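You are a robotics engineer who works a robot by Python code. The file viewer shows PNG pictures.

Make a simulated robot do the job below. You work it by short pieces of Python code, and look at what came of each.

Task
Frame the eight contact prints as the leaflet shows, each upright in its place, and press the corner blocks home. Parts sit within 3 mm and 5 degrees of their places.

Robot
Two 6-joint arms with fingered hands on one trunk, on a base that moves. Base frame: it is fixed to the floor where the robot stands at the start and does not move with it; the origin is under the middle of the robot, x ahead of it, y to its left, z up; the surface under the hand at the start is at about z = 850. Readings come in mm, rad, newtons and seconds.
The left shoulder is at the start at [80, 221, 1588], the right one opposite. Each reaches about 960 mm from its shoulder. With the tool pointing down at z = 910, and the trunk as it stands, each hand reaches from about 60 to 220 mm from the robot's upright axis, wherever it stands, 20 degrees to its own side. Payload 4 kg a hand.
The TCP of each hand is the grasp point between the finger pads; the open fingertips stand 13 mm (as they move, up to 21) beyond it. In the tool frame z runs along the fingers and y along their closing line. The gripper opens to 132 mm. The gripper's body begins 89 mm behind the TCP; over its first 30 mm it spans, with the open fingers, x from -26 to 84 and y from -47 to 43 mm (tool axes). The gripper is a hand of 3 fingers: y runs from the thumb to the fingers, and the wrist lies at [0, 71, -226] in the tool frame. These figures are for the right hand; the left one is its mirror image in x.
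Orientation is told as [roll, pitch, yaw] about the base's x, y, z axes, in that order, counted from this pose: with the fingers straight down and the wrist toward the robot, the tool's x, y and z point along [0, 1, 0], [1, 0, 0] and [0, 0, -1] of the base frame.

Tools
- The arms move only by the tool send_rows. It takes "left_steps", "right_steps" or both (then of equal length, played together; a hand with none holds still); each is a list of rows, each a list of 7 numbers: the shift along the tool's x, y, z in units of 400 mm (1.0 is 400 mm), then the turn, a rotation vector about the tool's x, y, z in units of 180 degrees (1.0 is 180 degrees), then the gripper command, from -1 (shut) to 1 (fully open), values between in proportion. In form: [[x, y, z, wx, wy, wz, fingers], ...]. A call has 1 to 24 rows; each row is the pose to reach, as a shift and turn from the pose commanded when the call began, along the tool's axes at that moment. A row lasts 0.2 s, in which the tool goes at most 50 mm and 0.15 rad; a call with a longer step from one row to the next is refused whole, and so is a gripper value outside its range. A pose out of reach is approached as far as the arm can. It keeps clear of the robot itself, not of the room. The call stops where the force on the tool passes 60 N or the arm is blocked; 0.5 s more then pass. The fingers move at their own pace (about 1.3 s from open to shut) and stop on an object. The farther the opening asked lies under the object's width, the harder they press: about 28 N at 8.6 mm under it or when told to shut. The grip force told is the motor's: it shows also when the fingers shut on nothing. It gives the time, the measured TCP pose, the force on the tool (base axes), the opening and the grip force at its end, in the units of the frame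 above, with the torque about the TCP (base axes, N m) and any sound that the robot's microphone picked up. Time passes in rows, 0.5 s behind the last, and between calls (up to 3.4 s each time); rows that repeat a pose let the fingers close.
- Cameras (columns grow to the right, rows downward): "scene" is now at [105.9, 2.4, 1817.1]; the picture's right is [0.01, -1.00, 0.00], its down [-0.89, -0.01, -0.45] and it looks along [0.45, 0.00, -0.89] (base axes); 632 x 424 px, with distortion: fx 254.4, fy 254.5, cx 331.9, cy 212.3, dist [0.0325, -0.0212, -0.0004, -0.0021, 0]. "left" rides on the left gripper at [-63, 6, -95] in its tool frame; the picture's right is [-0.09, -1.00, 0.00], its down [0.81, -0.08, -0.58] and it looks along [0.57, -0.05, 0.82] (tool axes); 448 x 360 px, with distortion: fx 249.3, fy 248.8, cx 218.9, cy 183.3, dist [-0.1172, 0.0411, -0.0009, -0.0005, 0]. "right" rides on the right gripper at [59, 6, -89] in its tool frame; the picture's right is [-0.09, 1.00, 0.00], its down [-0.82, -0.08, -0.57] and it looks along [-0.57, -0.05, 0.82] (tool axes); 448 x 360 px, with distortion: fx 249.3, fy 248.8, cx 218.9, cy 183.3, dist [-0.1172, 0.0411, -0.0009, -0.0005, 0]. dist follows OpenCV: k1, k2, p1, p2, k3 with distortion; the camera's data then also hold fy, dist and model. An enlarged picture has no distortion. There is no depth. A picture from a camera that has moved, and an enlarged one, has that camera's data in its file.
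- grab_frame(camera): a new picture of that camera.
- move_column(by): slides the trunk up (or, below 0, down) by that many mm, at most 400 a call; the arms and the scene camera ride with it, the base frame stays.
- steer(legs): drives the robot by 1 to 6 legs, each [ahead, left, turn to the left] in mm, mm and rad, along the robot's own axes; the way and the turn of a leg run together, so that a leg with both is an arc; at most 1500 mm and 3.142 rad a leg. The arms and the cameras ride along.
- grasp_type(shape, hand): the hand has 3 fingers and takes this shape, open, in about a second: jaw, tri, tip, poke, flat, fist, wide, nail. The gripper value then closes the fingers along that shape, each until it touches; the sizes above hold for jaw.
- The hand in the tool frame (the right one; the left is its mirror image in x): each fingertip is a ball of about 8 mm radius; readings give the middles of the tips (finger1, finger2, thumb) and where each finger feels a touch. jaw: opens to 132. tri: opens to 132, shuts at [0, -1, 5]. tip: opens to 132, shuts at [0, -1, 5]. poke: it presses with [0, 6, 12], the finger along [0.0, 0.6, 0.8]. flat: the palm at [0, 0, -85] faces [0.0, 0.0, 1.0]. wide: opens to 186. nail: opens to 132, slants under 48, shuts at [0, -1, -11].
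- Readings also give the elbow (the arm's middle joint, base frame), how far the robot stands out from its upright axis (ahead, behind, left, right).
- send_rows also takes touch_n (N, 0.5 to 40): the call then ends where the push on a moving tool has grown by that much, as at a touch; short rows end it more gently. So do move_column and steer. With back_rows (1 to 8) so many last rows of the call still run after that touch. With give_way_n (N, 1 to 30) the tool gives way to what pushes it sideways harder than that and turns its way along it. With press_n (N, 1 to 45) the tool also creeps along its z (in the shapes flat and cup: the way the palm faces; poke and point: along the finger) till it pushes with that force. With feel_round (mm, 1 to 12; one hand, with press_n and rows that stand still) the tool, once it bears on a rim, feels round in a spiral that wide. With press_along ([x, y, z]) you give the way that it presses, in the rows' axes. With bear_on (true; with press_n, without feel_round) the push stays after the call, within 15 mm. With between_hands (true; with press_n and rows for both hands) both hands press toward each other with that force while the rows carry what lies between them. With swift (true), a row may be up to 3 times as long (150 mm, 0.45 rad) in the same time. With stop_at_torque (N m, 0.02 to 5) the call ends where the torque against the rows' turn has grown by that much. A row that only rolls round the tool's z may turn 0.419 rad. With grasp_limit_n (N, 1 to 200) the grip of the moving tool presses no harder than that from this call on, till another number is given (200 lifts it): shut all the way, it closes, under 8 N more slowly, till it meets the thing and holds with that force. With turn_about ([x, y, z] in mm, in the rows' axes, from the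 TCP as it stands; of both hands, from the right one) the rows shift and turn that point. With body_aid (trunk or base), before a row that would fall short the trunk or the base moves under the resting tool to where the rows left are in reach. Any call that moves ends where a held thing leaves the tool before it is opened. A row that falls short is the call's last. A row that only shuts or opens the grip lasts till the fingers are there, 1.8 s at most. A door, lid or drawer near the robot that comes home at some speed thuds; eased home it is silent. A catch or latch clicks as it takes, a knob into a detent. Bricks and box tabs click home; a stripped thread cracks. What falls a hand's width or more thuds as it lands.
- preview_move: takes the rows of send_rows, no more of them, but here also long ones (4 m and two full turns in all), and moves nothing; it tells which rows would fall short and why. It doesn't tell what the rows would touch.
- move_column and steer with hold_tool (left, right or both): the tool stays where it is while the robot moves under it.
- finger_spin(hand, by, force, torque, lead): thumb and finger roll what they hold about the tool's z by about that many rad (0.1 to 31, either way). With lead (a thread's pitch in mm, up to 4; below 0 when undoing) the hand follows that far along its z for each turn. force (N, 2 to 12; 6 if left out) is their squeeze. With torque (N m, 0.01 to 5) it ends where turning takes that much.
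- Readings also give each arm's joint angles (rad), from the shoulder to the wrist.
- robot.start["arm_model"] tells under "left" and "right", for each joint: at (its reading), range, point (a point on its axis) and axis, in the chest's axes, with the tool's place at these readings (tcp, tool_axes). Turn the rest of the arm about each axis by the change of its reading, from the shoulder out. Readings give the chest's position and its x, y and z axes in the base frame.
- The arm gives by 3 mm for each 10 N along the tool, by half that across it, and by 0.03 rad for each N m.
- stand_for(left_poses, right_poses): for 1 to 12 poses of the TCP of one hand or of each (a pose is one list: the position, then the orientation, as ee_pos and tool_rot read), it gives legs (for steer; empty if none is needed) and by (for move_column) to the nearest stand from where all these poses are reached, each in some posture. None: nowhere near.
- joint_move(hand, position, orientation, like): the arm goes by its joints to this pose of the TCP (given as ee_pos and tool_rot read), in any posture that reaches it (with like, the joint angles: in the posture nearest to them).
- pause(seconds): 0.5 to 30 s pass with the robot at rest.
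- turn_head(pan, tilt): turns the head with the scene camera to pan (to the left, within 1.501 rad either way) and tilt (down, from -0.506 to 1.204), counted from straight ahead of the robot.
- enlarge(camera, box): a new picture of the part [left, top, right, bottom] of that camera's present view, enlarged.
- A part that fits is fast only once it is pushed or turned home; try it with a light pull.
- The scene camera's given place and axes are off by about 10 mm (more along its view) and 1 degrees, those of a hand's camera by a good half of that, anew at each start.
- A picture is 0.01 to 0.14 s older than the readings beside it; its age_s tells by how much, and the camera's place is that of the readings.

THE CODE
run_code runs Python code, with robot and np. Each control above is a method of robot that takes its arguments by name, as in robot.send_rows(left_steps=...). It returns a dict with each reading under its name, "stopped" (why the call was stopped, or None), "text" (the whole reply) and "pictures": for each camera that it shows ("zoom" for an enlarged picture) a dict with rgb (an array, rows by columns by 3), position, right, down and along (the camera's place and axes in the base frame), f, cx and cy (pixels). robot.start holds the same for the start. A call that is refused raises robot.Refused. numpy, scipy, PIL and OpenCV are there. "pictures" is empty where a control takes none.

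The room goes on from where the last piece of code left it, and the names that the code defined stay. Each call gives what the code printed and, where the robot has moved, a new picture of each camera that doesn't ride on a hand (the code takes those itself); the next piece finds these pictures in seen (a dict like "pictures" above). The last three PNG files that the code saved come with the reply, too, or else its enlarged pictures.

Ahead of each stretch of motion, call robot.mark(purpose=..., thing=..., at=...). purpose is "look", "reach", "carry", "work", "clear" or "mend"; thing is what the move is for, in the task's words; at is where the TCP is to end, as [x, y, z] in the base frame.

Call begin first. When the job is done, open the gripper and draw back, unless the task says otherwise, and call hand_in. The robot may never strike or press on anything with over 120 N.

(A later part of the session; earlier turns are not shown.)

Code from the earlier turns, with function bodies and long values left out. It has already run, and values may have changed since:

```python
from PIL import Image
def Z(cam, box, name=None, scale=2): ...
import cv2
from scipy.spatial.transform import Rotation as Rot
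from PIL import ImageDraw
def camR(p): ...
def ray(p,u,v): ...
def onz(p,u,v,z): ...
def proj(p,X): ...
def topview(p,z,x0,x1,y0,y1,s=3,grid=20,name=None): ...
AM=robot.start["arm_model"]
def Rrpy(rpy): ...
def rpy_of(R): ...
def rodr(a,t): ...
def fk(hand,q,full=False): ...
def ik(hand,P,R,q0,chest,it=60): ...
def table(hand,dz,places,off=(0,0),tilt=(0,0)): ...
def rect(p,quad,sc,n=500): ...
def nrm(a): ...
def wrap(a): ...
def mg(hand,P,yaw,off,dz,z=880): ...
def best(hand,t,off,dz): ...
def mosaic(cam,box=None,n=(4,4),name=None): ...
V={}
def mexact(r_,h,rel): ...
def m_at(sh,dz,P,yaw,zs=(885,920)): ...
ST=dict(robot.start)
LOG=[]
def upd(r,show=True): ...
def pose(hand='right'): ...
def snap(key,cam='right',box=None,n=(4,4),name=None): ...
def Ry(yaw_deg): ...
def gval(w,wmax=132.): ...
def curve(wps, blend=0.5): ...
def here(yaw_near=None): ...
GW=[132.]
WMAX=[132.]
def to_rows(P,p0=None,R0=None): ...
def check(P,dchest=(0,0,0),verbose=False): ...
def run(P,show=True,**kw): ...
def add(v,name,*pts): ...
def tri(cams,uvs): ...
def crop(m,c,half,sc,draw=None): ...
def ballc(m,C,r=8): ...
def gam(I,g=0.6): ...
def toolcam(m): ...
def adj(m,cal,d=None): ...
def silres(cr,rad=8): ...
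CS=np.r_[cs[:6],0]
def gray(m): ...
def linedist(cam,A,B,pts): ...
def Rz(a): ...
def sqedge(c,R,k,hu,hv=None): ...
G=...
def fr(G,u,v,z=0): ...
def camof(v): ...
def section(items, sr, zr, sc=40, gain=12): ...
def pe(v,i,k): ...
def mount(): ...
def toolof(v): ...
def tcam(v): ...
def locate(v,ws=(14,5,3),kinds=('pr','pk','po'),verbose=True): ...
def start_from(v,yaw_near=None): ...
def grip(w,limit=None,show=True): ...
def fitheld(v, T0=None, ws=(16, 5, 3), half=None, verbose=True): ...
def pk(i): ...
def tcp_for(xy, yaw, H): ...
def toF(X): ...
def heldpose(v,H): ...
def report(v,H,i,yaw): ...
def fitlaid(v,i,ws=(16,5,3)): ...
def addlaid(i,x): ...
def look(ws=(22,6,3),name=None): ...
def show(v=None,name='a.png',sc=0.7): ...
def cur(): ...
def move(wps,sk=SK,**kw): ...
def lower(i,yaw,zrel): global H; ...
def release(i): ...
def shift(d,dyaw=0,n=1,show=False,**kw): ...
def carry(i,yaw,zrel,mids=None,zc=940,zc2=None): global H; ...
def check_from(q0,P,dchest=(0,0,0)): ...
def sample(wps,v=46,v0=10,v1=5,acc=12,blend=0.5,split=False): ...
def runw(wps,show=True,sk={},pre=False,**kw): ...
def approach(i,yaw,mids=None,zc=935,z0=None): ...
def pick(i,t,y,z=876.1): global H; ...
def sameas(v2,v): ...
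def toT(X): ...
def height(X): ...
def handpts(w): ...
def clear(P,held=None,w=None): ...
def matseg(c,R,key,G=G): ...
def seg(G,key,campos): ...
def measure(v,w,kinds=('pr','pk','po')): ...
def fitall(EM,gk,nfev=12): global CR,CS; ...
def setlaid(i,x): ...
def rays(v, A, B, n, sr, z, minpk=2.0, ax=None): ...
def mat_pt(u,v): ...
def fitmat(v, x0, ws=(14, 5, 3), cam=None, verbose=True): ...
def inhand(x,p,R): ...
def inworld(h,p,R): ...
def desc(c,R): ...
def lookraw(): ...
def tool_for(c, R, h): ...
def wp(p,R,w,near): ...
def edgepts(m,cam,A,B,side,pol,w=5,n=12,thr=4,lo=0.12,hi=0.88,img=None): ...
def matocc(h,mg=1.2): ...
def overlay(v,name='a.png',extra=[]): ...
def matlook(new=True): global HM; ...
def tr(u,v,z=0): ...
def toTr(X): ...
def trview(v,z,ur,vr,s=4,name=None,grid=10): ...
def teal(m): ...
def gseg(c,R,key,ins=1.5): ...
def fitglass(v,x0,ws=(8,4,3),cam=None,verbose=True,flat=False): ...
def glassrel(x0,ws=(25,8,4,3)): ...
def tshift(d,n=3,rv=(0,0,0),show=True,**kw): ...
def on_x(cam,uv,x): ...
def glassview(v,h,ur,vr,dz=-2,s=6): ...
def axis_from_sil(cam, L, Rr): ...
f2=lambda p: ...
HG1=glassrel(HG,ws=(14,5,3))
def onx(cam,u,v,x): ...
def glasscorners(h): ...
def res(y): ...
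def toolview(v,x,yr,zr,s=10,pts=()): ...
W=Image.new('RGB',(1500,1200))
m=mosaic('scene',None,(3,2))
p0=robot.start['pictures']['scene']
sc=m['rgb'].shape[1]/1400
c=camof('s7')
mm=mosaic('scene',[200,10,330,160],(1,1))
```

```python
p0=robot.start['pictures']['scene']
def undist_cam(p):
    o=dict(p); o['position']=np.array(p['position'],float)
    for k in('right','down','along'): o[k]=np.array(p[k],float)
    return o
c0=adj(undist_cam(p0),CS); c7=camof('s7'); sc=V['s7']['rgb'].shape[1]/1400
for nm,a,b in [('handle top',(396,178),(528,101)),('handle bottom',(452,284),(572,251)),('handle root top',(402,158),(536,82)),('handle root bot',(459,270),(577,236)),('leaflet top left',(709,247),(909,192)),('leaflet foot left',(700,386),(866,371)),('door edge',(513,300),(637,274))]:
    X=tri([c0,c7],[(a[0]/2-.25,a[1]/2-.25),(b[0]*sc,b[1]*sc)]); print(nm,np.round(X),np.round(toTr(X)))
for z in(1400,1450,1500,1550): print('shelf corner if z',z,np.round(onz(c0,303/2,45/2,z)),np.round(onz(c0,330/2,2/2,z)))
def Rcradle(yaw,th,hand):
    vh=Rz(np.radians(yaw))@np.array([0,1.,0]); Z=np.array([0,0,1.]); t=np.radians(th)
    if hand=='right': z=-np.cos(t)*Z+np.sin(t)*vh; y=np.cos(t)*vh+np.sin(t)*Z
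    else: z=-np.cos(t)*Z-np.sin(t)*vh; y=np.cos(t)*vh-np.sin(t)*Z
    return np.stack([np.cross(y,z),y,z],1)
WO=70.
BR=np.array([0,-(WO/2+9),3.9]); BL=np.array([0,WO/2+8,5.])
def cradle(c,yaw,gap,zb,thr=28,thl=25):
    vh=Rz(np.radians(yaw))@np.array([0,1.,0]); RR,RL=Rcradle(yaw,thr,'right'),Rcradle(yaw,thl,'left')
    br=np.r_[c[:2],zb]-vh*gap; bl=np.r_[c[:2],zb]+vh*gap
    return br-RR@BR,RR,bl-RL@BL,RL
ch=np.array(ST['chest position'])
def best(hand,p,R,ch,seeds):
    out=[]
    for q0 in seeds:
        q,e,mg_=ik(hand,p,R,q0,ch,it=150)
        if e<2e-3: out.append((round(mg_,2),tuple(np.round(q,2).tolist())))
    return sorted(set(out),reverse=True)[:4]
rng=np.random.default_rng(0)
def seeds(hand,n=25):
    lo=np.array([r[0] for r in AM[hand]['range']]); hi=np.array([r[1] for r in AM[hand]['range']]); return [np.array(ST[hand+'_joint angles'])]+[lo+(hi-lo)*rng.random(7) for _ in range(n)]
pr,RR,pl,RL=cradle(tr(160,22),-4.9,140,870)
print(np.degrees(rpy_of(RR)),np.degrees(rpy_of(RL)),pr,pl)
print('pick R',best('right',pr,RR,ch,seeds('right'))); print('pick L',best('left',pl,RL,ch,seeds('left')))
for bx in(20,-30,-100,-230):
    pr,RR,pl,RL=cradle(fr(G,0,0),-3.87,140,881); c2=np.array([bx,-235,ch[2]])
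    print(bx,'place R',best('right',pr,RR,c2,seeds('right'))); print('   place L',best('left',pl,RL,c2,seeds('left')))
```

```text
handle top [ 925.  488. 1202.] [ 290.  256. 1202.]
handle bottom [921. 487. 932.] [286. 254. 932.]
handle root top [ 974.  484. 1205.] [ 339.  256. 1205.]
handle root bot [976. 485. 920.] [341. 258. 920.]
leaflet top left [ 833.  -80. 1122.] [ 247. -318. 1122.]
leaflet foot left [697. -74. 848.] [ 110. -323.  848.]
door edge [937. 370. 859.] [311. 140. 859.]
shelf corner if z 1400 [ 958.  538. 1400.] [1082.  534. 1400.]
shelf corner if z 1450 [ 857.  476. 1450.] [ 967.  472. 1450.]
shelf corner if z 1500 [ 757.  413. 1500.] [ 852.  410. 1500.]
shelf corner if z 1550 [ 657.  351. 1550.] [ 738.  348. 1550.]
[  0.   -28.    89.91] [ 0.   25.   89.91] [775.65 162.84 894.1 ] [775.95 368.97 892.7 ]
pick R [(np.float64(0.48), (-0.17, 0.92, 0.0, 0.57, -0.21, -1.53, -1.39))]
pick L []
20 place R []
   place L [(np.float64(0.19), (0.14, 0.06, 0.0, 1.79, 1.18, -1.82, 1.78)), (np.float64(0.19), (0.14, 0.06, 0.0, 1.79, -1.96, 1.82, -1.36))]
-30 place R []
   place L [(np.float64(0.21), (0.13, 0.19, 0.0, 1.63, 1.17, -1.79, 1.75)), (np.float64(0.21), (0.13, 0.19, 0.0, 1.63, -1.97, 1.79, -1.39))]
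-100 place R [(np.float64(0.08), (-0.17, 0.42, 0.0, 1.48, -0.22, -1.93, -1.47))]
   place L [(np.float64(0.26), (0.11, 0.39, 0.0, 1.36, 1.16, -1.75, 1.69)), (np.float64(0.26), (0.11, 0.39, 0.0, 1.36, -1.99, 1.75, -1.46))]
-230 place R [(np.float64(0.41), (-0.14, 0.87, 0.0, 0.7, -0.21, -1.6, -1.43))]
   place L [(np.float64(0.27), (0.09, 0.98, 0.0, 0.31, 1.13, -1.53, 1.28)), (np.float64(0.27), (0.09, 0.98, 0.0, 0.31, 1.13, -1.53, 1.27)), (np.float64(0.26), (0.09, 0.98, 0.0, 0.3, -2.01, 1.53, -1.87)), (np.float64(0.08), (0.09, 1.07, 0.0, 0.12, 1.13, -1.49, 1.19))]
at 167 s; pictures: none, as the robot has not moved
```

```python
def Rcradle(yaw,th,hand,outer):
    vh=Rz(yaw)@np.array([0,1.,0]); Z=np.array([0,0,1.]); t=np.radians(th); inw=vh if hand=='right' else -vh
    z=-np.cos(t)*Z+np.sin(t)*inw; y=np.cos(t)*inw+np.sin(t)*Z
    if outer=='fingers': y=-y
    return np.stack([np.cross(y,z),y,z],1)
BALL={'thumb':np.array([0,-(WO/2+9),3.9]),'fingers':np.array([0,WO/2+8,5.])}
def cradle(c,yaw,gap,zb,thr=28,thl=25,outer=('thumb','fingers')):
    vh=Rz(yaw)@np.array([0,1.,0]); RR,RL=Rcradle(yaw,thr,'right',outer[0]),Rcradle(yaw,thl,'left',outer[1])
    br=np.r_[c[:2],zb]-vh*gap; bl=np.r_[c[:2],zb]+vh*gap
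    return br-RR@BALL[outer[0]],RR,bl-RL@BALL[outer[1]],RL
SR=[np.array([-0.17,0.92,0,0.57,-0.21,-1.53,-1.39]),np.array([-0.14,0.4,0,1.3,-1.17,-1.7,-1.7]),np.array([-0.14,0.4,0,1.3,-1.17,-1.7,1.4])]
SL=[q*np.array([-1,1,1,1,-1,1,-1]) for q in SR]
def mg(hand,p,R,ch):
    b=best(hand,p,R,ch,SR if hand=='right' else SL); return b[0] if b else (-1,())
for outer,th in[(('thumb','fingers'),(28,25)),(('thumb','fingers'),(25,20)),(('fingers','thumb'),(20,25))]:
    print(outer,th)
    pr,RR,pl,RL=cradle(tr(160,22),-4.9,140,870,*th,outer=outer)
    for d in[(0,0,0),(0,0,-50),(0,0,-100),(40,0,0),(40,0,-50),(0,60,-50)]:
        print('  pick',d,mg('right',pr,RR,ch+d),mg('left',pl,RL,ch+d))
    pr,RR,pl,RL=cradle(fr(G,0,0),-3.87,140,881,*th,outer=outer)
    for bx in(0,-50,-100):
        for dz in(0,-50,-100):
            c2=np.array([bx,-235,ch[2]+dz]); print('  place',bx,dz,mg('right',pr,RR,c2)[0],mg('left',pl,RL,c2)[0])
```

```text
('thumb', 'fingers') (28, 25)
  pick (0, 0, 0) (np.float64(0.39), (-0.17, 0.84, 0.0, 0.72, -0.2, -1.62, -1.32)) (-1, ())
  pick (0, 0, -50) (np.float64(0.24), (-0.17, 0.83, 0.0, 0.88, -0.21, -1.77, -1.35)) (-1, ())
  pick (0, 0, -100) (np.float64(0.11), (-0.17, 0.85, 0.0, 0.99, -0.21, -1.89, -1.38)) (np.float64(0.27), (0.11, 1.0, 0.0, 0.53, 1.12, -1.73, 1.45))
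  pick (40, 0, 0) (np.float64(0.25), (-0.18, 0.67, 0.0, 1.03, -0.21, -1.76, -1.34)) (np.float64(0.34), (0.12, 0.86, 0.0, 0.5, 1.1, -1.67, 1.3))
  pick (40, 0, -50) (np.float64(0.12), (-0.18, 0.69, 0.0, 1.15, -0.21, -1.89, -1.37)) (np.float64(0.25), (0.12, 0.8, 0.0, 0.78, 1.13, -1.76, 1.49))
  pick (0, 60, -50) (np.float64(0.23), (-0.08, 0.8, 0.0, 0.94, -0.21, -1.77, -1.45)) (-1, ())
  place 0 0 -1 0.15
  place 0 -50 -1 0.1
  place 0 -100 -1 0.06
  place -50 0 -1 0.18
  place -50 -50 -1 0.13
  place -50 -100 -1 0.08
  place -100 0 0.05 0.22
  place -100 -50 -1 0.16
  place -100 -100 -1 0.12
('thumb', 'fingers') (25, 20)
  pick (0, 0, 0) (np.float64(0.39), (-0.19, 0.86, 0.0, 0.68, -0.25, -1.62, -1.3)) (-1, ())
  pick (0, 0, -50) (np.float64(0.24), (-0.19, 0.85, 0.0, 0.85, -0.26, -1.77, -1.34)) (-1, ())
  pick (0, 0, -100) (np.float64(0.11), (-0.19, 0.86, 0.0, 0.97, -0.27, -1.9, -1.37)) (np.float64(0.28), (0.09, 0.97, 0.0, 0.62, 1.04, -1.73, 1.5))
  pick (40, 0, 0) (np.float64(0.24), (-0.2, 0.68, 0.0, 1.01, -0.26, -1.76, -1.32)) (np.float64(0.35), (0.09, 0.82, 0.0, 0.62, 1.03, -1.66, 1.37))
  pick (40, 0, -50) (np.float64(0.11), (-0.2, 0.7, 0.0, 1.13, -0.27, -1.89, -1.36)) (np.float64(0.26), (0.09, 0.78, 0.0, 0.84, 1.05, -1.75, 1.53))
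  pick (0, 60, -50) (np.float64(0.23), (-0.1, 0.81, 0.0, 0.92, -0.26, -1.78, -1.44)) (np.float64(0.28), (-0.0, 1.05, 0.0, 0.31, 1.04, -1.54, 1.35))
  place 0 0 -1 0.16
  place 0 -50 -1 0.09
  place 0 -100 -1 0.04
  place -50 0 -1 0.19
  place -50 -50 -1 0.12
  place -50 -100 -1 0.07
  place -100 0 0.04 0.22
  place -100 -50 -1 0.16
  place -100 -100 -1 0.11
('fingers', 'thumb') (20, 25)
  pick (0, 0, 0) (np.float64(0.58), (-0.02, 0.79, 0.0, 0.67, 1.05, -1.43, 1.53)) (np.float64(0.46), (-0.08, 0.95, 0.0, 0.5, -0.26, -1.46, -1.55))
  pick (0, 0, -50) (np.float64(0.49), (-0.02, 0.76, 0.0, 0.88, 1.04, -1.51, 1.68)) (np.float64(0.37), (-0.08, 0.91, 0.0, 0.73, -0.26, -1.64, -1.59))
  pick (0, 0, -100) (np.float64(0.42), (-0.02, 0.76, 0.0, 1.01, 1.04, -1.59, 1.8)) (np.float64(0.23), (-0.08, 0.92, 0.0, 0.86, -0.27, -1.77, -1.63))
  pick (40, 0, 0) (np.float64(0.51), (-0.02, 0.61, 0.0, 1.0, 1.04, -1.5, 1.66)) (np.float64(0.36), (-0.09, 0.73, 0.0, 0.92, -0.26, -1.65, -1.59))
  pick (40, 0, -50) (np.float64(0.44), (-0.02, 0.61, 0.0, 1.14, 1.04, -1.57, 1.78)) (np.float64(0.22), (-0.09, 0.74, 0.0, 1.05, -0.27, -1.79, -1.63))
  pick (0, 60, -50) (np.float64(0.41), (0.08, 0.76, 0.0, 0.87, 1.05, -1.59, 1.63)) (np.float64(0.38), (-0.17, 0.95, 0.0, 0.65, -0.26, -1.63, -1.5))
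  place 0 0 0.32 -1
  place 0 -50 0.25 -1
  place 0 -100 0.18 -1
  place -50 0 0.34 0.04
  place -50 -50 0.27 -1
  place -50 -100 0.2 -1
  place -100 0 0.36 0.11
  place -100 -50 0.3 -1
  place -100 -100 0.24 -1
at 167 s; pictures: none, as the robot has not moved
```

```python
WO=110.
BALL={'thumb':np.array([0,-(WO/2+9),3.9]),'fingers':np.array([0,WO/2+8,5.])}
FF=('fingers','fingers')
SR=[np.array([-0.02,0.79,0,0.67,1.05,-1.43,1.53]),np.array([-0.1,0.3,0,1.5,1.05,-1.6,1.8])]
SL=[np.array([0.11,0.9,0,0.6,1.1,-1.7,1.4]),np.array([0.13,0.19,0,1.63,1.17,-1.79,1.75])]
for th in(25,30):
  for u in(160,145,130):
    pr,RR,pl,RL=cradle(tr(u,20),-4.9,140,870,th,th,outer=FF)
    for d in[(0,0,0),(0,0,-40)]:
        print(th,u,d,mg('right',pr,RR,ch+d),mg('left',pl,RL,ch+d))
    print('    wrists tray',np.round(toTr(pr+RR@[0,71,-226])),np.round(toTr(pl+RL@[0,71,-226])))
pr,RR,pl,RL=cradle(fr(G,0,0),-3.87,140,881,25,25,outer=FF)
for bx in(0,-50,-100,-200):
    for dz in(60,0):
        c2=np.array([bx,-245,ch[2]+dz]); print('  place',bx,dz,mg('right',pr,RR,c2),mg('left',pl,RL,c2))
```

```text
25 160 (0, 0, 0) (np.float64(0.58), (-0.02, 0.79, 0.0, 0.67, 1.14, -1.43, 1.51)) (-1, ())
25 160 (0, 0, -40) (np.float64(0.51), (-0.02, 0.76, 0.0, 0.84, 1.13, -1.49, 1.64)) (-1, ())
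    wrists tray [ 160. -225. 1076.] [ 160.  265. 1076.]
25 145 (0, 0, 0) (np.float64(0.55), (-0.02, 0.71, 0.0, 0.81, 1.14, -1.46, 1.57)) (-1, ())
25 145 (0, 0, -40) (np.float64(0.5), (-0.02, 0.7, 0.0, 0.95, 1.13, -1.51, 1.69)) (np.float64(0.33), (0.09, 0.93, 0.0, 0.52, 1.12, -1.67, 1.39))
    wrists tray [ 145. -225. 1076.] [ 145.  265. 1076.]
25 130 (0, 0, 0) (np.float64(0.53), (-0.02, 0.65, 0.0, 0.92, 1.13, -1.48, 1.62)) (np.float64(0.37), (0.09, 0.9, 0.0, 0.46, 1.11, -1.64, 1.3))
25 130 (0, 0, -40) (np.float64(0.48), (-0.02, 0.64, 0.0, 1.05, 1.12, -1.53, 1.73)) (np.float64(0.29), (0.09, 0.83, 0.0, 0.71, 1.12, -1.72, 1.47))
    wrists tray [ 130. -225. 1076.] [ 130.  265. 1076.]
30 160 (0, 0, 0) (np.float64(0.56), (0.01, 0.79, 0.0, 0.63, 1.23, -1.45, 1.46)) (-1, ())
30 160 (0, 0, -40) (np.float64(0.5), (0.01, 0.76, 0.0, 0.82, 1.22, -1.5, 1.6)) (-1, ())
    wrists tray [ 160. -242. 1066.] [ 160.  282. 1066.]
30 145 (0, 0, 0) (np.float64(0.53), (0.01, 0.71, 0.0, 0.78, 1.23, -1.47, 1.52)) (-1, ())
30 145 (0, 0, -40) (np.float64(0.49), (0.01, 0.69, 0.0, 0.93, 1.22, -1.52, 1.65)) (np.float64(0.31), (0.11, 1.0, 0.0, 0.34, 1.19, -1.68, 1.29))
    wrists tray [ 145. -242. 1066.] [ 145.  282. 1066.]
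30 130 (0, 0, 0) (np.float64(0.52), (0.01, 0.65, 0.0, 0.9, 1.22, -1.49, 1.57)) (-1, ())
30 130 (0, 0, -40) (np.float64(0.47), (0.01, 0.63, 0.0, 1.03, 1.21, -1.53, 1.69)) (np.float64(0.28), (0.12, 0.86, 0.0, 0.62, 1.2, -1.73, 1.42))
    wrists tray [ 130. -242. 1066.] [ 130.  282. 1066.]
  place 0 60 (np.float64(0.44), (-0.01, 0.05, 0.0, 1.66, 1.13, -1.56, 1.73)) (np.float64(0.22), (0.11, 0.14, 0.0, 1.55, 1.15, -1.78, 1.61))
  place 0 0 (np.float64(0.37), (-0.01, 0.07, 0.0, 1.82, 1.13, -1.64, 1.89)) (np.float64(0.16), (0.11, 0.16, 0.0, 1.7, 1.19, -1.85, 1.77))
  place -50 60 (np.float64(0.46), (-0.01, 0.18, 0.0, 1.5, 1.13, -1.55, 1.7)) (np.float64(0.25), (0.1, 0.28, 0.0, 1.36, 1.14, -1.75, 1.57))
  place -50 0 (np.float64(0.38), (-0.01, 0.2, 0.0, 1.65, 1.13, -1.62, 1.86)) (np.float64(0.18), (0.1, 0.29, 0.0, 1.52, 1.18, -1.82, 1.73))
  place -100 60 (np.float64(0.48), (-0.01, 0.33, 0.0, 1.3, 1.13, -1.53, 1.65)) (np.float64(0.29), (0.09, 0.44, 0.0, 1.13, 1.13, -1.71, 1.5))
  place -100 0 (np.float64(0.4), (-0.01, 0.33, 0.0, 1.46, 1.13, -1.6, 1.81)) (np.float64(0.22), (0.09, 0.43, 0.0, 1.31, 1.16, -1.79, 1.67))
  place -200 60 (np.float64(0.58), (-0.0, 0.7, 0.0, 0.68, 1.15, -1.43, 1.43)) (-1, ())
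  place -200 0 (np.float64(0.49), (-0.0, 0.65, 0.0, 0.95, 1.13, -1.52, 1.63)) (np.float64(0.35), (0.08, 0.81, 0.0, 0.65, 1.12, -1.66, 1.42))
at 167 s; pictures: none, as the robot has not moved
```

```python
robot.mark(purpose='mend',thing='glass',at=[742,247,880])
rows=[]
for a in(0.6,1.7,2.9,4.0,4.7,4.9): rows.append([0,0,0,a/180,0,0,-1.0])
for w,y,a in[(121,1.5,4.9),(127,4.5,4.7),(133,7.5,4.3),(139,10.5,3.8),(145,13.5,3.3),(150,16,3.0)]: rows.append([0,y/400,0,a/180,0,0,gval(w,186)])
r=upd(robot.send_rows(right_steps=rows,turn_about=[0,-63,13])); GW[0]=150
print(ST['right_fingertips'],r.get('right_touch'),ST['right_wrist_torque'])
v=lookraw(); p,R=toolof(v)
g0=np.r_[tr(160,0,876),Rot.from_euler('z',-5.3,degrees=True).as_rotvec()]
hh=fitglass(v,inhand(g0,p,R),ws=(25,8,4,3)); cg,Rg=inworld(hh,p,R); print(desc(cg,Rg)); print(np.round([toTr(x) for x in p+glasscorners(hh)@R.T],1))
show()
```

```text
t 170.5 stop: None | pos [739.2, 246.2, 877.6] rot [  0.06   2.06 175.21] F [0.6, -0.1, 0.1] w 151.0 gf 0.0
    right_wrist_torque: [-0.01, -0.05, 0.02] | right_fingertips: [[12.0, 83.1, 0.0], [-11.7, 83.2, -0.2], [0.3, -86.6, -2.8]] | right_touch: [-, -, [-0.5, -87.2, 5.9]] | right_joint angles: [-0.426, 0.583, 0.0, 1.121, -0.382, -1.068, -2.555] | right joints allow a turn about the tool's z of: [1.222, -0.349] | robot x, y, heading: [49.1, 231.9, 0.004] | chest position: [52.5, 231.7, 1386.8]
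[[12.0, 83.1, 0.0], [-11.7, 83.2, -0.2], [0.3, -86.6, -2.8]] [None, None, [-0.5, -87.2, 5.9]] [-0.01, -0.05, 0.02]
glass fit: edges [3, 3, 0, 0] res 0.17 out 2
at [774.92 242.94 875.52] tilt [ 0.69 -0.57] yaw -6.08
[[  84.8 -133.8  873.2]
 [  90.3  135.2  876.4]
 [ 237.4  132.1  877.9]
 [ 231.8 -136.9  874.6]]
at 170 s; pictures: scene, a.png
```

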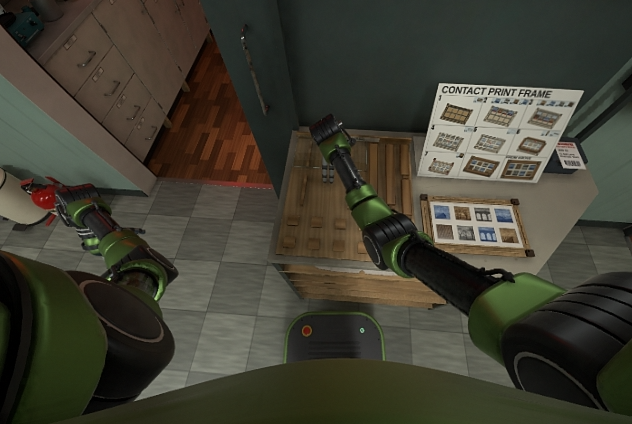

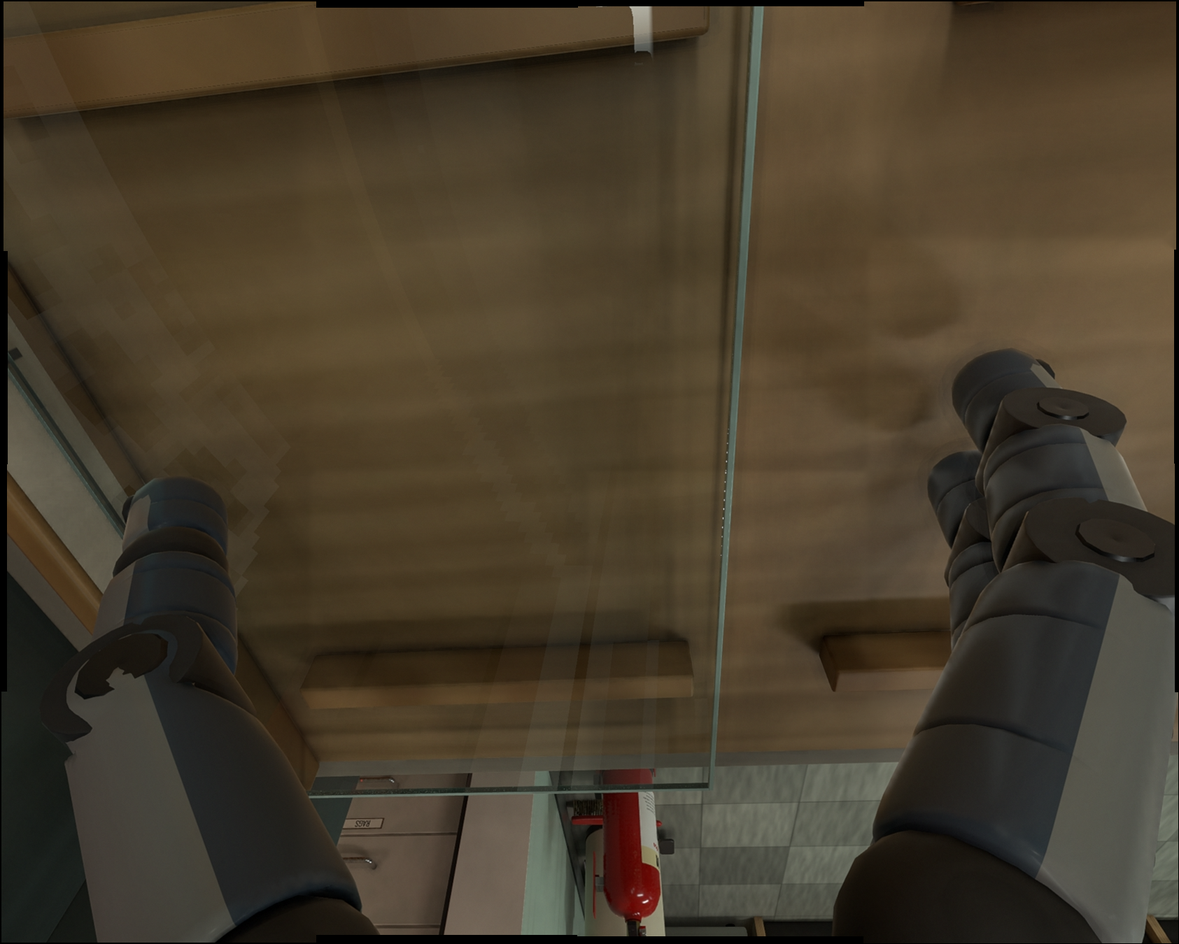

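```python
robot.mark(purpose='work',thing='glass',at=[729,271,876])
g=gval(150,186)
rows=[[0,0,0,0,0,0,g]]*3+[[-24*k/400,12*k/400,0,0,0,0,g] for k in(0.1,0.28,0.5,0.72,0.9,1.0)]
r=upd(robot.send_rows(right_steps=rows,press_n=4))
v=lookraw(); p,R=toolof(v)
g0=np.r_[tr(150,21,876),Rot.from_euler('z',-3.0,degrees=True).as_rotvec()]
hh=fitglass(v,inhand(g0,p,R),ws=(25,8,4,3)); cg,Rg=inworld(hh,p,R); print(desc(cg,Rg)); print(np.round([toTr(x) for x in p+glasscorners(hh)@R.T],1))
show()
```

```text
t 172.8 stop: None | pos [730.4, 270.5, 877.5] rot [ -0.11   2.41 174.92] F [-0.3, -1.8, 5.6] w 146.7 gf 0.1
    right_wrist_torque: [-0.02, -0.41, -0.1] | right_fingertips: [[12.0, 83.1, 0.0], [-11.7, 83.2, -0.2], [0.5, -84.1, -0.8]] | right_touch: [-, -, [-0.5, -84.4, 6.6]] | right_joint angles: [-0.473, 0.585, 0.0, 1.112, -0.422, -1.075, -2.494] | right joints allow a turn about the tool's z of: [1.222, -0.349] | robot x, y, heading: [49.0, 231.9, 0.004] | chest position: [51.2, 231.6, 1387.1]
glass fit: edges [3, 3, 5, 0] res 0.11 out 0
at [769.13 266.29 875.61] tilt [-0.06  0.12] yaw -3.27
[[  83.6 -114.7  875.9]
 [  76.   154.3  875.6]
 [ 223.   158.5  875.3]
 [ 230.6 -110.5  875.6]]
at 173 s; pictures: scene, a.png
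```

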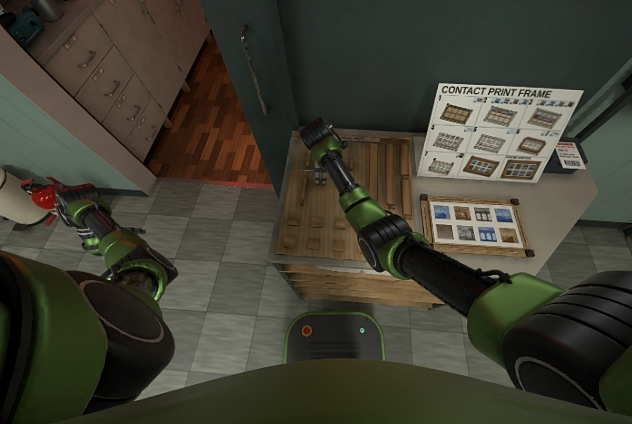

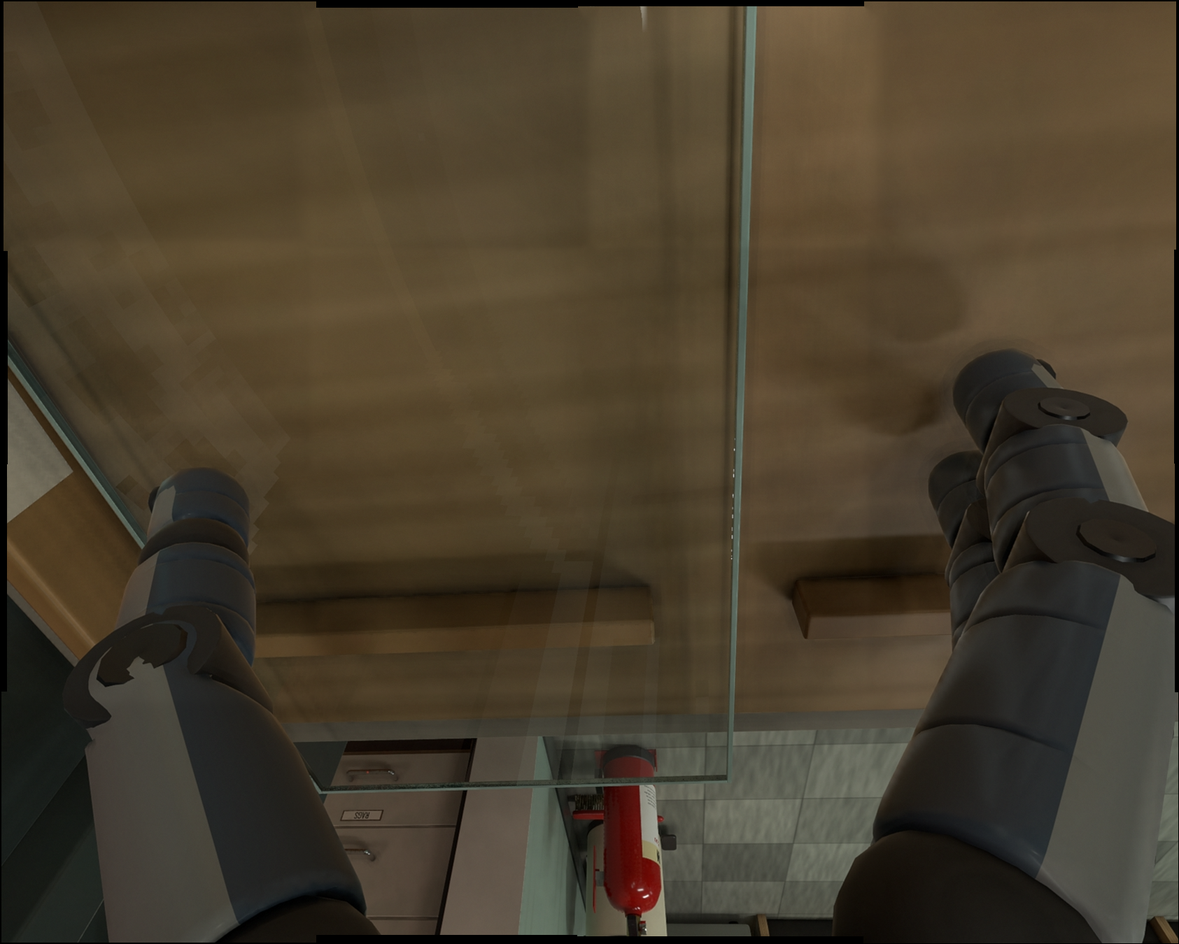

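```python
GC,GY=cg.copy(),-3.27
WR,WL=80.,100.
def balls(): return np.array([0,-(WR/2+9),3.9]),np.array([0,WL/2+8,5.])
def cradle(c,yaw,gr,gl,zb,thr=28,thl=25):
    vh=Rz(yaw)@np.array([0,1.,0]); RR,RL=Rcradle(yaw,thr,'right','thumb'),Rcradle(yaw,thl,'left','fingers')
    br=np.r_[c[:2],zb]-vh*gr; bl=np.r_[c[:2],zb]+vh*gl; a,b=balls()
    return br-RR@a,RR,bl-RL@b,RL
SR=[np.array([-0.17,0.92,0,0.57,-0.21,-1.53,-1.39])]; SL=[np.array([0.11,0.9,0,0.6,1.1,-1.7,1.4])]
def mgs(hand,p,R,base,dz=0):
    c=np.array([base[0]+1.5,base[1],1387+dz]); A=Rz(base[2]); return mg(hand,A.T@(p-c),A.T@R,np.zeros(3))
for zb,gp in[(870,146),(920,150)]:
  pr,RR,pl,RL=cradle(GC,GY,gp,gp,zb)
  for base in[(49,232,0.2),(49,232,-3.3),(49,232,-6),(75,232,-3.3),(75,262,-3.3),(85,232,0)]:
    print(zb,base,mgs('right',pr,RR,base),mgs('left',pl,RL,base))
```

```text
870 (49, 232, 0.2) (np.float64(0.37), (-0.17, 0.82, 0.0, 0.77, -0.2, -1.64, -1.35)) (-1, ())
870 (49, 232, -3.3) (np.float64(0.44), (-0.23, 0.9, 0.0, 0.61, -0.2, -1.56, -1.34)) (-1, ())
870 (49, 232, -6) (np.float64(0.38), (-0.28, 1.0, 0.0, 0.42, -0.2, -1.47, -1.31)) (np.float64(0.36), (0.23, 0.87, 0.0, 0.5, 1.11, -1.65, 1.32))
870 (75, 232, -3.3) (np.float64(0.32), (-0.24, 0.77, 0.0, 0.86, -0.21, -1.68, -1.35)) (np.float64(0.32), (0.18, 0.76, 0.0, 0.71, 1.12, -1.69, 1.41))
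870 (75, 262, -3.3) (np.float64(0.32), (-0.19, 0.75, 0.0, 0.9, -0.21, -1.69, -1.4)) (np.float64(0.35), (0.13, 0.75, 0.0, 0.74, 1.12, -1.65, 1.44))
870 (85, 232, 0) (np.float64(0.25), (-0.18, 0.68, 0.0, 1.03, -0.21, -1.76, -1.37)) (np.float64(0.33), (0.11, 0.77, 0.0, 0.69, 1.12, -1.68, 1.41))
920 (49, 232, 0.2) (np.float64(0.22), (-0.16, 0.81, 0.0, 0.92, -0.21, -1.78, -1.39)) (np.float64(0.34), (0.11, 0.95, 0.0, 0.49, 1.12, -1.67, 1.39))
920 (49, 232, -3.3) (np.float64(0.28), (-0.22, 0.88, 0.0, 0.81, -0.21, -1.73, -1.38)) (np.float64(0.29), (0.18, 0.86, 0.0, 0.67, 1.12, -1.72, 1.46))
920 (49, 232, -6) (np.float64(0.33), (-0.27, 0.93, 0.0, 0.7, -0.21, -1.68, -1.36)) (np.float64(0.26), (0.23, 0.81, 0.0, 0.77, 1.13, -1.74, 1.5))
920 (75, 232, -3.3) (np.float64(0.18), (-0.23, 0.77, 0.0, 1.01, -0.21, -1.82, -1.39)) (np.float64(0.24), (0.18, 0.74, 0.0, 0.9, 1.14, -1.77, 1.56))
920 (75, 262, -3.3) (np.float64(0.18), (-0.18, 0.75, 0.0, 1.04, -0.21, -1.83, -1.44)) (np.float64(0.28), (0.14, 0.72, 0.0, 0.93, 1.14, -1.73, 1.59))
920 (85, 232, 0) (np.float64(0.12), (-0.17, 0.69, 0.0, 1.15, -0.22, -1.89, -1.4)) (np.float64(0.25), (0.12, 0.74, 0.0, 0.89, 1.14, -1.76, 1.56))
at 173 s; pictures: none, as the robot has not moved
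```

```python
robot.mark(purpose='clear',thing='glass',at=[730,270,935])
r=tshift([0,-2.4,-57],n=4)
robot.mark(purpose='reach',thing='glass',at=[757,258,935])
r=upd(robot.grasp_type(shape='jaw',hand='right')); WMAX[0]=132.; GW[0]=132
r=upd(robot.steer(legs=[[26,30,float(np.radians(-3.5))]]))
print(ST['left_ee_pos'],ST['left_tool_rot'],ST['left_joint angles'],ST['right_joint angles'],ST['chest position'],ST['chest axes'])
```

```text
t 174.4 stop: None | pos [730.1, 270.9, 931.6] rot [  0.     1.78 175.1 ] F [1.2, 0.5, -0.8] w 149.7 gf 0.0
    right_wrist_torque: [0.04, 0.03, 0.02] | right_fingertips: [[12.0, 83.1, 0.0], [-11.7, 83.2, -0.2], [0.5, -84.1, -0.8]] | right_joint angles: [-0.469, 0.606, 0.0, 1.239, -0.384, -1.218, -2.569] | right joints allow a turn about the tool's z of: [1.571, -0.349] | robot x, y, heading: [49.0, 231.9, 0.004] | chest position: [51.5, 232.8, 1386.7]
t 175.3 stop: None | pos [730.2, 271.0, 931.7] rot [  0.     1.72 175.21] F [0.3, 0.3, 0.2] w 131.7 gf 0.1
    right_wrist_torque: [0.02, 0.0, 0.0] | right_fingertips: [[11.8, 74.5, 5.0], [-11.7, 75.4, 5.0], [0.5, -76.3, 3.9]] | right_joint angles: [-0.469, 0.607, 0.0, 1.239, -0.384, -1.218, -2.569] | robot x, y, heading: [49.0, 231.9, 0.004] | chest position: [51.5, 232.8, 1386.7]
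t 177.2 stop: None | pos [759.0, 257.8, 931.9] rot [ -0.06   1.78 171.77] F [-0.4, 0.6, -0.8] w 131.7 gf 0.0
    right_wrist_torque: [-0.01, -0.01, 0.01] | right_fingertips: [[11.5, 73.8, 4.9], [-12.5, 74.1, 5.5], [0.1, -74.8, 4.7]] | right_joint angles: [-0.469, 0.607, 0.0, 1.237, -0.382, -1.216, -2.569] | robot x, y, heading: [72.9, 258.6, -0.056] | chest position: [77.6, 260.4, 1387.1]
[483.8, 903.8, 812.2] [-0.001, 0.001, -0.058] [0.892, 0.562, 0.0, 0.972, -0.569, -1.957, -0.995] [-0.469, 0.607, 0.0, 1.237, -0.382, -1.216, -2.569] [77.6, 260.4, 1387.1] [[0.9983, -0.0578, -0.0022], [0.0578, 0.9983, -0.0013], [0.0023, 0.0012, 1.0]]
at 177 s; pictures: scene
```

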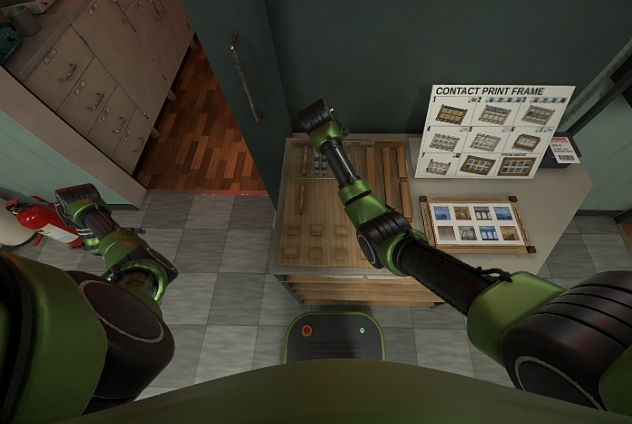

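```python
v=lookraw(); p,R=toolof(v)
g0=np.r_[GC,Rot.from_euler('z',GY,degrees=True).as_rotvec()]
hh=fitglass(v,inhand(g0,p,R),ws=(25,8,4,3)); cg,Rg=inworld(hh,p,R); print(desc(cg,Rg))
def chest(): return np.array(ST['chest position']),np.array(ST['chest axes']).T
def fkw(hand,q):
    c,A=chest(); p,R=fk(hand,np.array(q)); return c+A@p,A@R
def ikw(hand,p,R,q0):
    c,A=chest(); return ik(hand,A.T@(p-c),A.T@R,q0,np.zeros(3),it=150)
def checkh(hand,PR):
    q=np.array(ST[hand+'_joint angles']); out=[]
    for p,R,_ in PR:
        q,e,m_=ikw(hand,p,R,q); out.append(m_ if e<2e-3 else -e)
    return np.round(out,2),q
pr,RR,pl,RL=cradle(cg,-3.3,147,150,905)
qL0=np.array(ST['left_joint angles']); qR0=np.array(ST['right_joint angles'])
print(fkw('left',qL0)[0],ST['left_ee_pos'],fkw('right',qR0)[0],ST['right_ee_pos'])
qL1=ikw('left',pl,RL,SL[0])[0]; qR1=ikw('right',pr,RR,SR[0])[0]; print(qL1,qR1)
for t in np.linspace(0,1,11):
    a,Ra=fkw('left',qL0+(qL1-qL0)*t); b,Rb=fkw('right',qR0+(qR1-qR0)*t)
    print(round(t,1),np.round(a),np.round(np.degrees(rpy_of(Ra))),'|',np.round(b),np.round(np.degrees(rpy_of(Rb))))
```

```text
glass fit: edges [6, 3, 5, 0] res 0.04 out 0
at [764.89 267.35 875.44] tilt [-0.03 -0.01] yaw -3.04
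[479.45 902.31 814.26] [483.8, 903.8, 812.2] [753.34 257.11 934.17] [759.0, 257.8, 931.9]
[ 0.14  0.71  0.    0.92  1.14 -1.72  1.56] [-0.19  0.73  0.    1.03 -0.21 -1.8  -1.42]
0.0 [479. 902. 814.] [-0. -0. -3.] | [753. 257. 934.] [ -0.   2. 172.]
0.1 [547. 881. 813.] [ 3. -9.  4.] | [750. 250. 930.] [ -3.  -2. 164.]
0.2 [608. 850. 817.] [  2. -16.  12.] | [748. 243. 928.] [ -6.  -6. 157.]
0.3 [662. 812. 824.] [ -1. -21.  23.] | [747. 236. 926.] [ -8. -10. 149.]
0.4 [707. 767. 833.] [ -7. -23.  35.] | [747. 228. 926.] [ -9. -14. 141.]
0.5 [743. 714. 842.] [-12. -21.  47.] | [748. 220. 926.] [ -9. -17. 133.]
0.6 [769. 654. 853.] [-17. -15.  57.] | [749. 211. 927.] [ -8. -21. 124.]
0.7 [785. 588. 866.] [-18.  -6.  66.] | [751. 200. 928.] [ -7. -23. 115.]
0.8 [790. 516. 882.] [-16.   4.  73.] | [754. 189. 929.] [ -5. -26. 106.]
0.9 [785. 441. 904.] [-10.  15.  80.] | [756. 176. 930.] [ -3. -27.  96.]
1.0 [771. 367. 934.] [-0. 25. 87.] | [759. 162. 931.] [ -0. -28.  87.]
at 177 s; pictures: 1471_zoom.png, 1472_zoom.png, 1473_zoom.png
```

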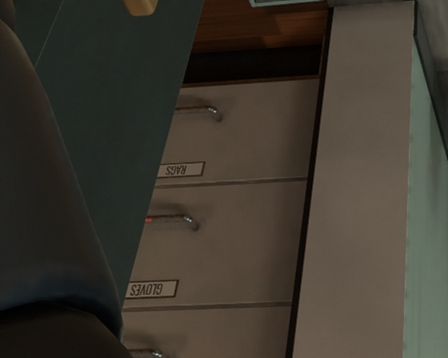

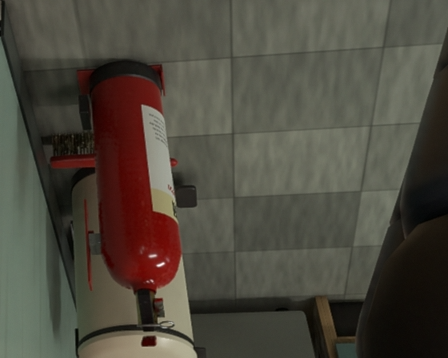

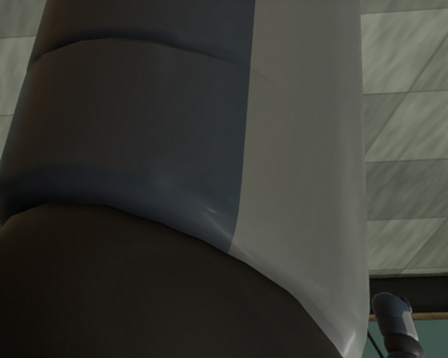

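```python
GC,GY=cg.copy(),-3.04
def rows_h(PR,p0,R0): return [[float(a) for a in np.r_[R0.T@(p-p0)/400,Rot.from_matrix(R0.T@R).as_rotvec()/np.pi,gval(w,132.)]] for p,R,w in PR]
def prof(n,a=4,b=4):
    k=np.arange(n); st=np.minimum(np.minimum((k+1)/a,(n-k)/b),1.0); return np.cumsum(st)/st.sum()
def jpath(hand,p1,R1,q1,w0,w1,ts,bump=(0,0,0),peak=0.6):
    q0=np.array(ST[hand+'_joint angles']); p0,R0=pose(hand); a0,Ra0=fkw(hand,q0); out=[]
    for t in ts:
        a,Ra=fkw(hand,q0+(q1-q0)*t); e=np.log(0.5)/np.log(peak)
        dR=Rot.from_rotvec(Rot.from_matrix(R0@Ra0.T).as_rotvec()*(1-t)).as_matrix()
        out.append((a+(p0-a0)*(1-t)+np.array(bump)*np.sin(np.pi*t**e)**2,dR@Ra,w0+(w1-w0)*min(1,t*1.3)))
    return out
def steps(PR,hand):
    p0,R0=pose(hand); P=[p0]+[x[0] for x in PR]; Rs=[R0]+[x[1] for x in PR]
    return round(np.linalg.norm(np.diff(P,axis=0),axis=1).max(),1),round(max(Rot.from_matrix(Rs[i].T@Rs[i+1]).magnitude() for i in range(len(PR))),3)
pr,RR,pl,RL=cradle(GC,GY,149,151,900)
qL1=ikw('left',pl,RL,SL[0])[0]; qR1=ikw('right',pr,RR,SR[0])[0]
ts=prof(24,3,3)
PL=jpath('left',pl,RL,qL1,132,WL,ts,(-18,0,28),0.72); PRr=jpath('right',pr,RR,qR1,132,WR,ts,(0,0,10),0.5)
print(steps(PL,'left'),steps(PRr,'right')); print(checkh('left',PL)[0],checkh('right',PRr)[0])
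for (p,R,w),(p2,R2,w2) in list(zip(PL,PRr))[8::2]+[(PL[-1],PRr[-1])]:
    X=p+(handpts(w)*[-1,1,1])@R.T; X2=p2+handpts(w2)@R2.T; ov=X[:,1]<430
    print(np.round(p),'L handle dist',round(np.hypot(X[:,0]-918,X[:,1]-488).min()),'maxx',round(X[:,0].max()),'min z over table',round(X[ov,2].min()) if ov.any() else None,'| R minz',round(X2[:,2].min()),'maxx',round(X2[:,0].max()),'miny',round(X2[:,1].min()))
print(robot.preview_move(left_steps=rows_h(PL,*pose('left')),right_steps=rows_h(PRr,*pose('right')))['text'][:600])
```

```text
(np.float64(34.8), 0.112) (np.float64(6.5), 0.071)
[0.07 0.07 0.09 0.1  0.11 0.12 0.12 0.13 0.13 0.13 0.13 0.12 0.11 0.11 0.11 0.11 0.12 0.15 0.18 0.21 0.25 0.28 0.29 0.29] [0.45 0.49 0.54 0.59 0.64 0.66 0.63 0.6  0.57 0.55 0.52 0.49 0.46 0.44 0.41 0.39 0.37 0.34 0.32 0.3  0.27 0.25 0.23 0.22]
[692. 785. 830.] L handle dist 292 maxx 763 min z over table None | R minz 903 maxx 829 miny 126
[724. 739. 843.] L handle dist 242 maxx 789 min z over table None | R minz 901 maxx 822 miny 120
[746. 688. 860.] L handle dist 193 maxx 806 min z over table None | R minz 899 maxx 815 miny 116
[761. 631. 878.] L handle dist 147 maxx 815 min z over table None | R minz 897 maxx 807 miny 112
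[769. 569. 894.] L handle dist 108 maxx 832 min z over table None | R minz 894 maxx 798 miny 107
[776. 504. 903.] L handle dist 76 maxx 849 min z over table 938 | R minz 891 maxx 788 miny 94
[779. 436. 910.] L handle dist 57 maxx 863 min z over table 914 | R minz 889 maxx 788 miny 82
[773. 379. 924.] L handle dist 76 maxx 866 min z over table 889 | R minz 889 maxx 797 miny 72
[770. 368. 929.] L handle dist 83 maxx 865 min z over table 888 | R minz 889 maxx 799 miny 69
every row is in reach
left fingertips at the last pose, as now bent (base frame): [[786.0, 432.0, 893.0], [762.0, 434.0, 893.0], [767.0, 299.0, 957.0]]
right fingertips at the last pose, as now bent (base frame): [[749.0, 228.0, 956.0], [773.0, 227.0, 956.0], [754.0, 96.0, 887.0]]
at 177 s; pictures: scene
```

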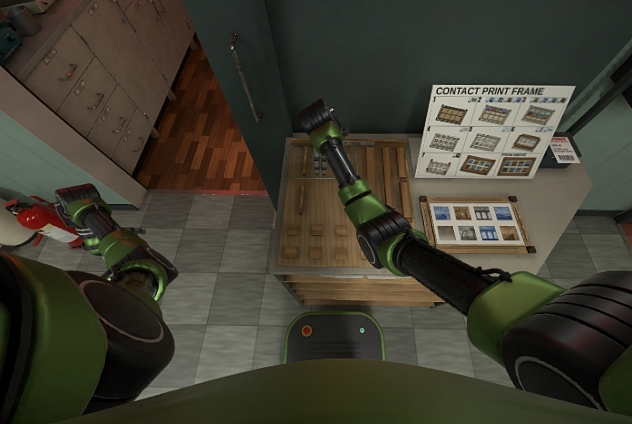

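```python
def both(PL,PRr,show=True,p0=None,**kw):
    l0,r0=p0 or (pose('left'),pose('right'))
    r=upd(robot.send_rows(left_steps=rows_h(PL,*l0),right_steps=rows_h(PRr,*r0),**kw),False); GW[0]=PRr[-1][2]
    if show: st2(r)
    return r
def st2(r):
    print('t',r['time'],'stop',r['stopped'])
    for h_ in('left','right'):
        print(' ',h_,ST[h_+'_ee_pos'],np.round(np.degrees(ST[h_+'_tool_rot']),2),'F',ST[h_+'_contact_force'],'mean',r.get(h_+'_mean force'),'T',ST[h_+'_wrist_torque'],'w',ST[h_+'_gripper_width'],'gf',ST[h_+'_grip_force'],'tips',ST[h_+'_fingertips'],'touch',r.get(h_+'_touch'))
    print('  ',[l for l in r['text'].split('\n') if 'sound' in l or 'heard' in l or 'short' in l],ST['chest position'],ST['robot x, y, heading'])
robot.mark(purpose='reach',thing='glass',at=[float(a) for a in np.round(pr)])
r=both(PL,PRr)
print(np.round(pl,1),np.round(pr,1))
v=lookraw(); p,R=toolof(v)
g0=np.r_[GC,Rot.from_euler('z',GY,degrees=True).as_rotvec()]
hh=fitglass(v,inhand(g0,p,R),ws=(25,8,4,3)); cg,Rg=inworld(hh,p,R); print(desc(cg,Rg))
def snapl(key):
    m=mosaic('left',None,(4,4)); m['tcp'],m['Rt']=pose('left'); V[key]=m; return m
snapl('l0')
show(v,'a.png',0.6); show('l0','b.png',0.6)
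```

```text
t 183.4 stop None
  left [771.9, 368.0, 927.5] [ 0.06 25.1  86.92] F [-0.4, 0.3, -0.3] mean None T [0.02, 0.01, -0.01] w 99.4 gf 0.0 tips [[-11.9, 57.1, 4.5], [12.3, 57.9, 4.8], [-0.3, -58.8, 4.4]] touch None
  right [756.0, 160.6, 926.4] [  0.17 -27.79  86.8 ] F [-0.5, 0.7, -0.8] mean None T [0.02, -0.01, 0.0] w 80.2 gf 0.0 tips [[11.5, 47.9, 4.7], [-11.5, 46.9, 6.0], [0.2, -48.8, 4.5]] touch None
   [] [80.9, 258.5, 1386.6] [72.9, 258.7, -0.056]
[770.2 367.8 929. ] [759.2 159.9 926.4]
glass fit: edges [4, 3, 0, 0] res 0.09 out 0
at [765.42 267.1  875.57] tilt [-0.08  0.08] yaw -3.16
at 183 s; pictures: scene, a.png, b.png
```

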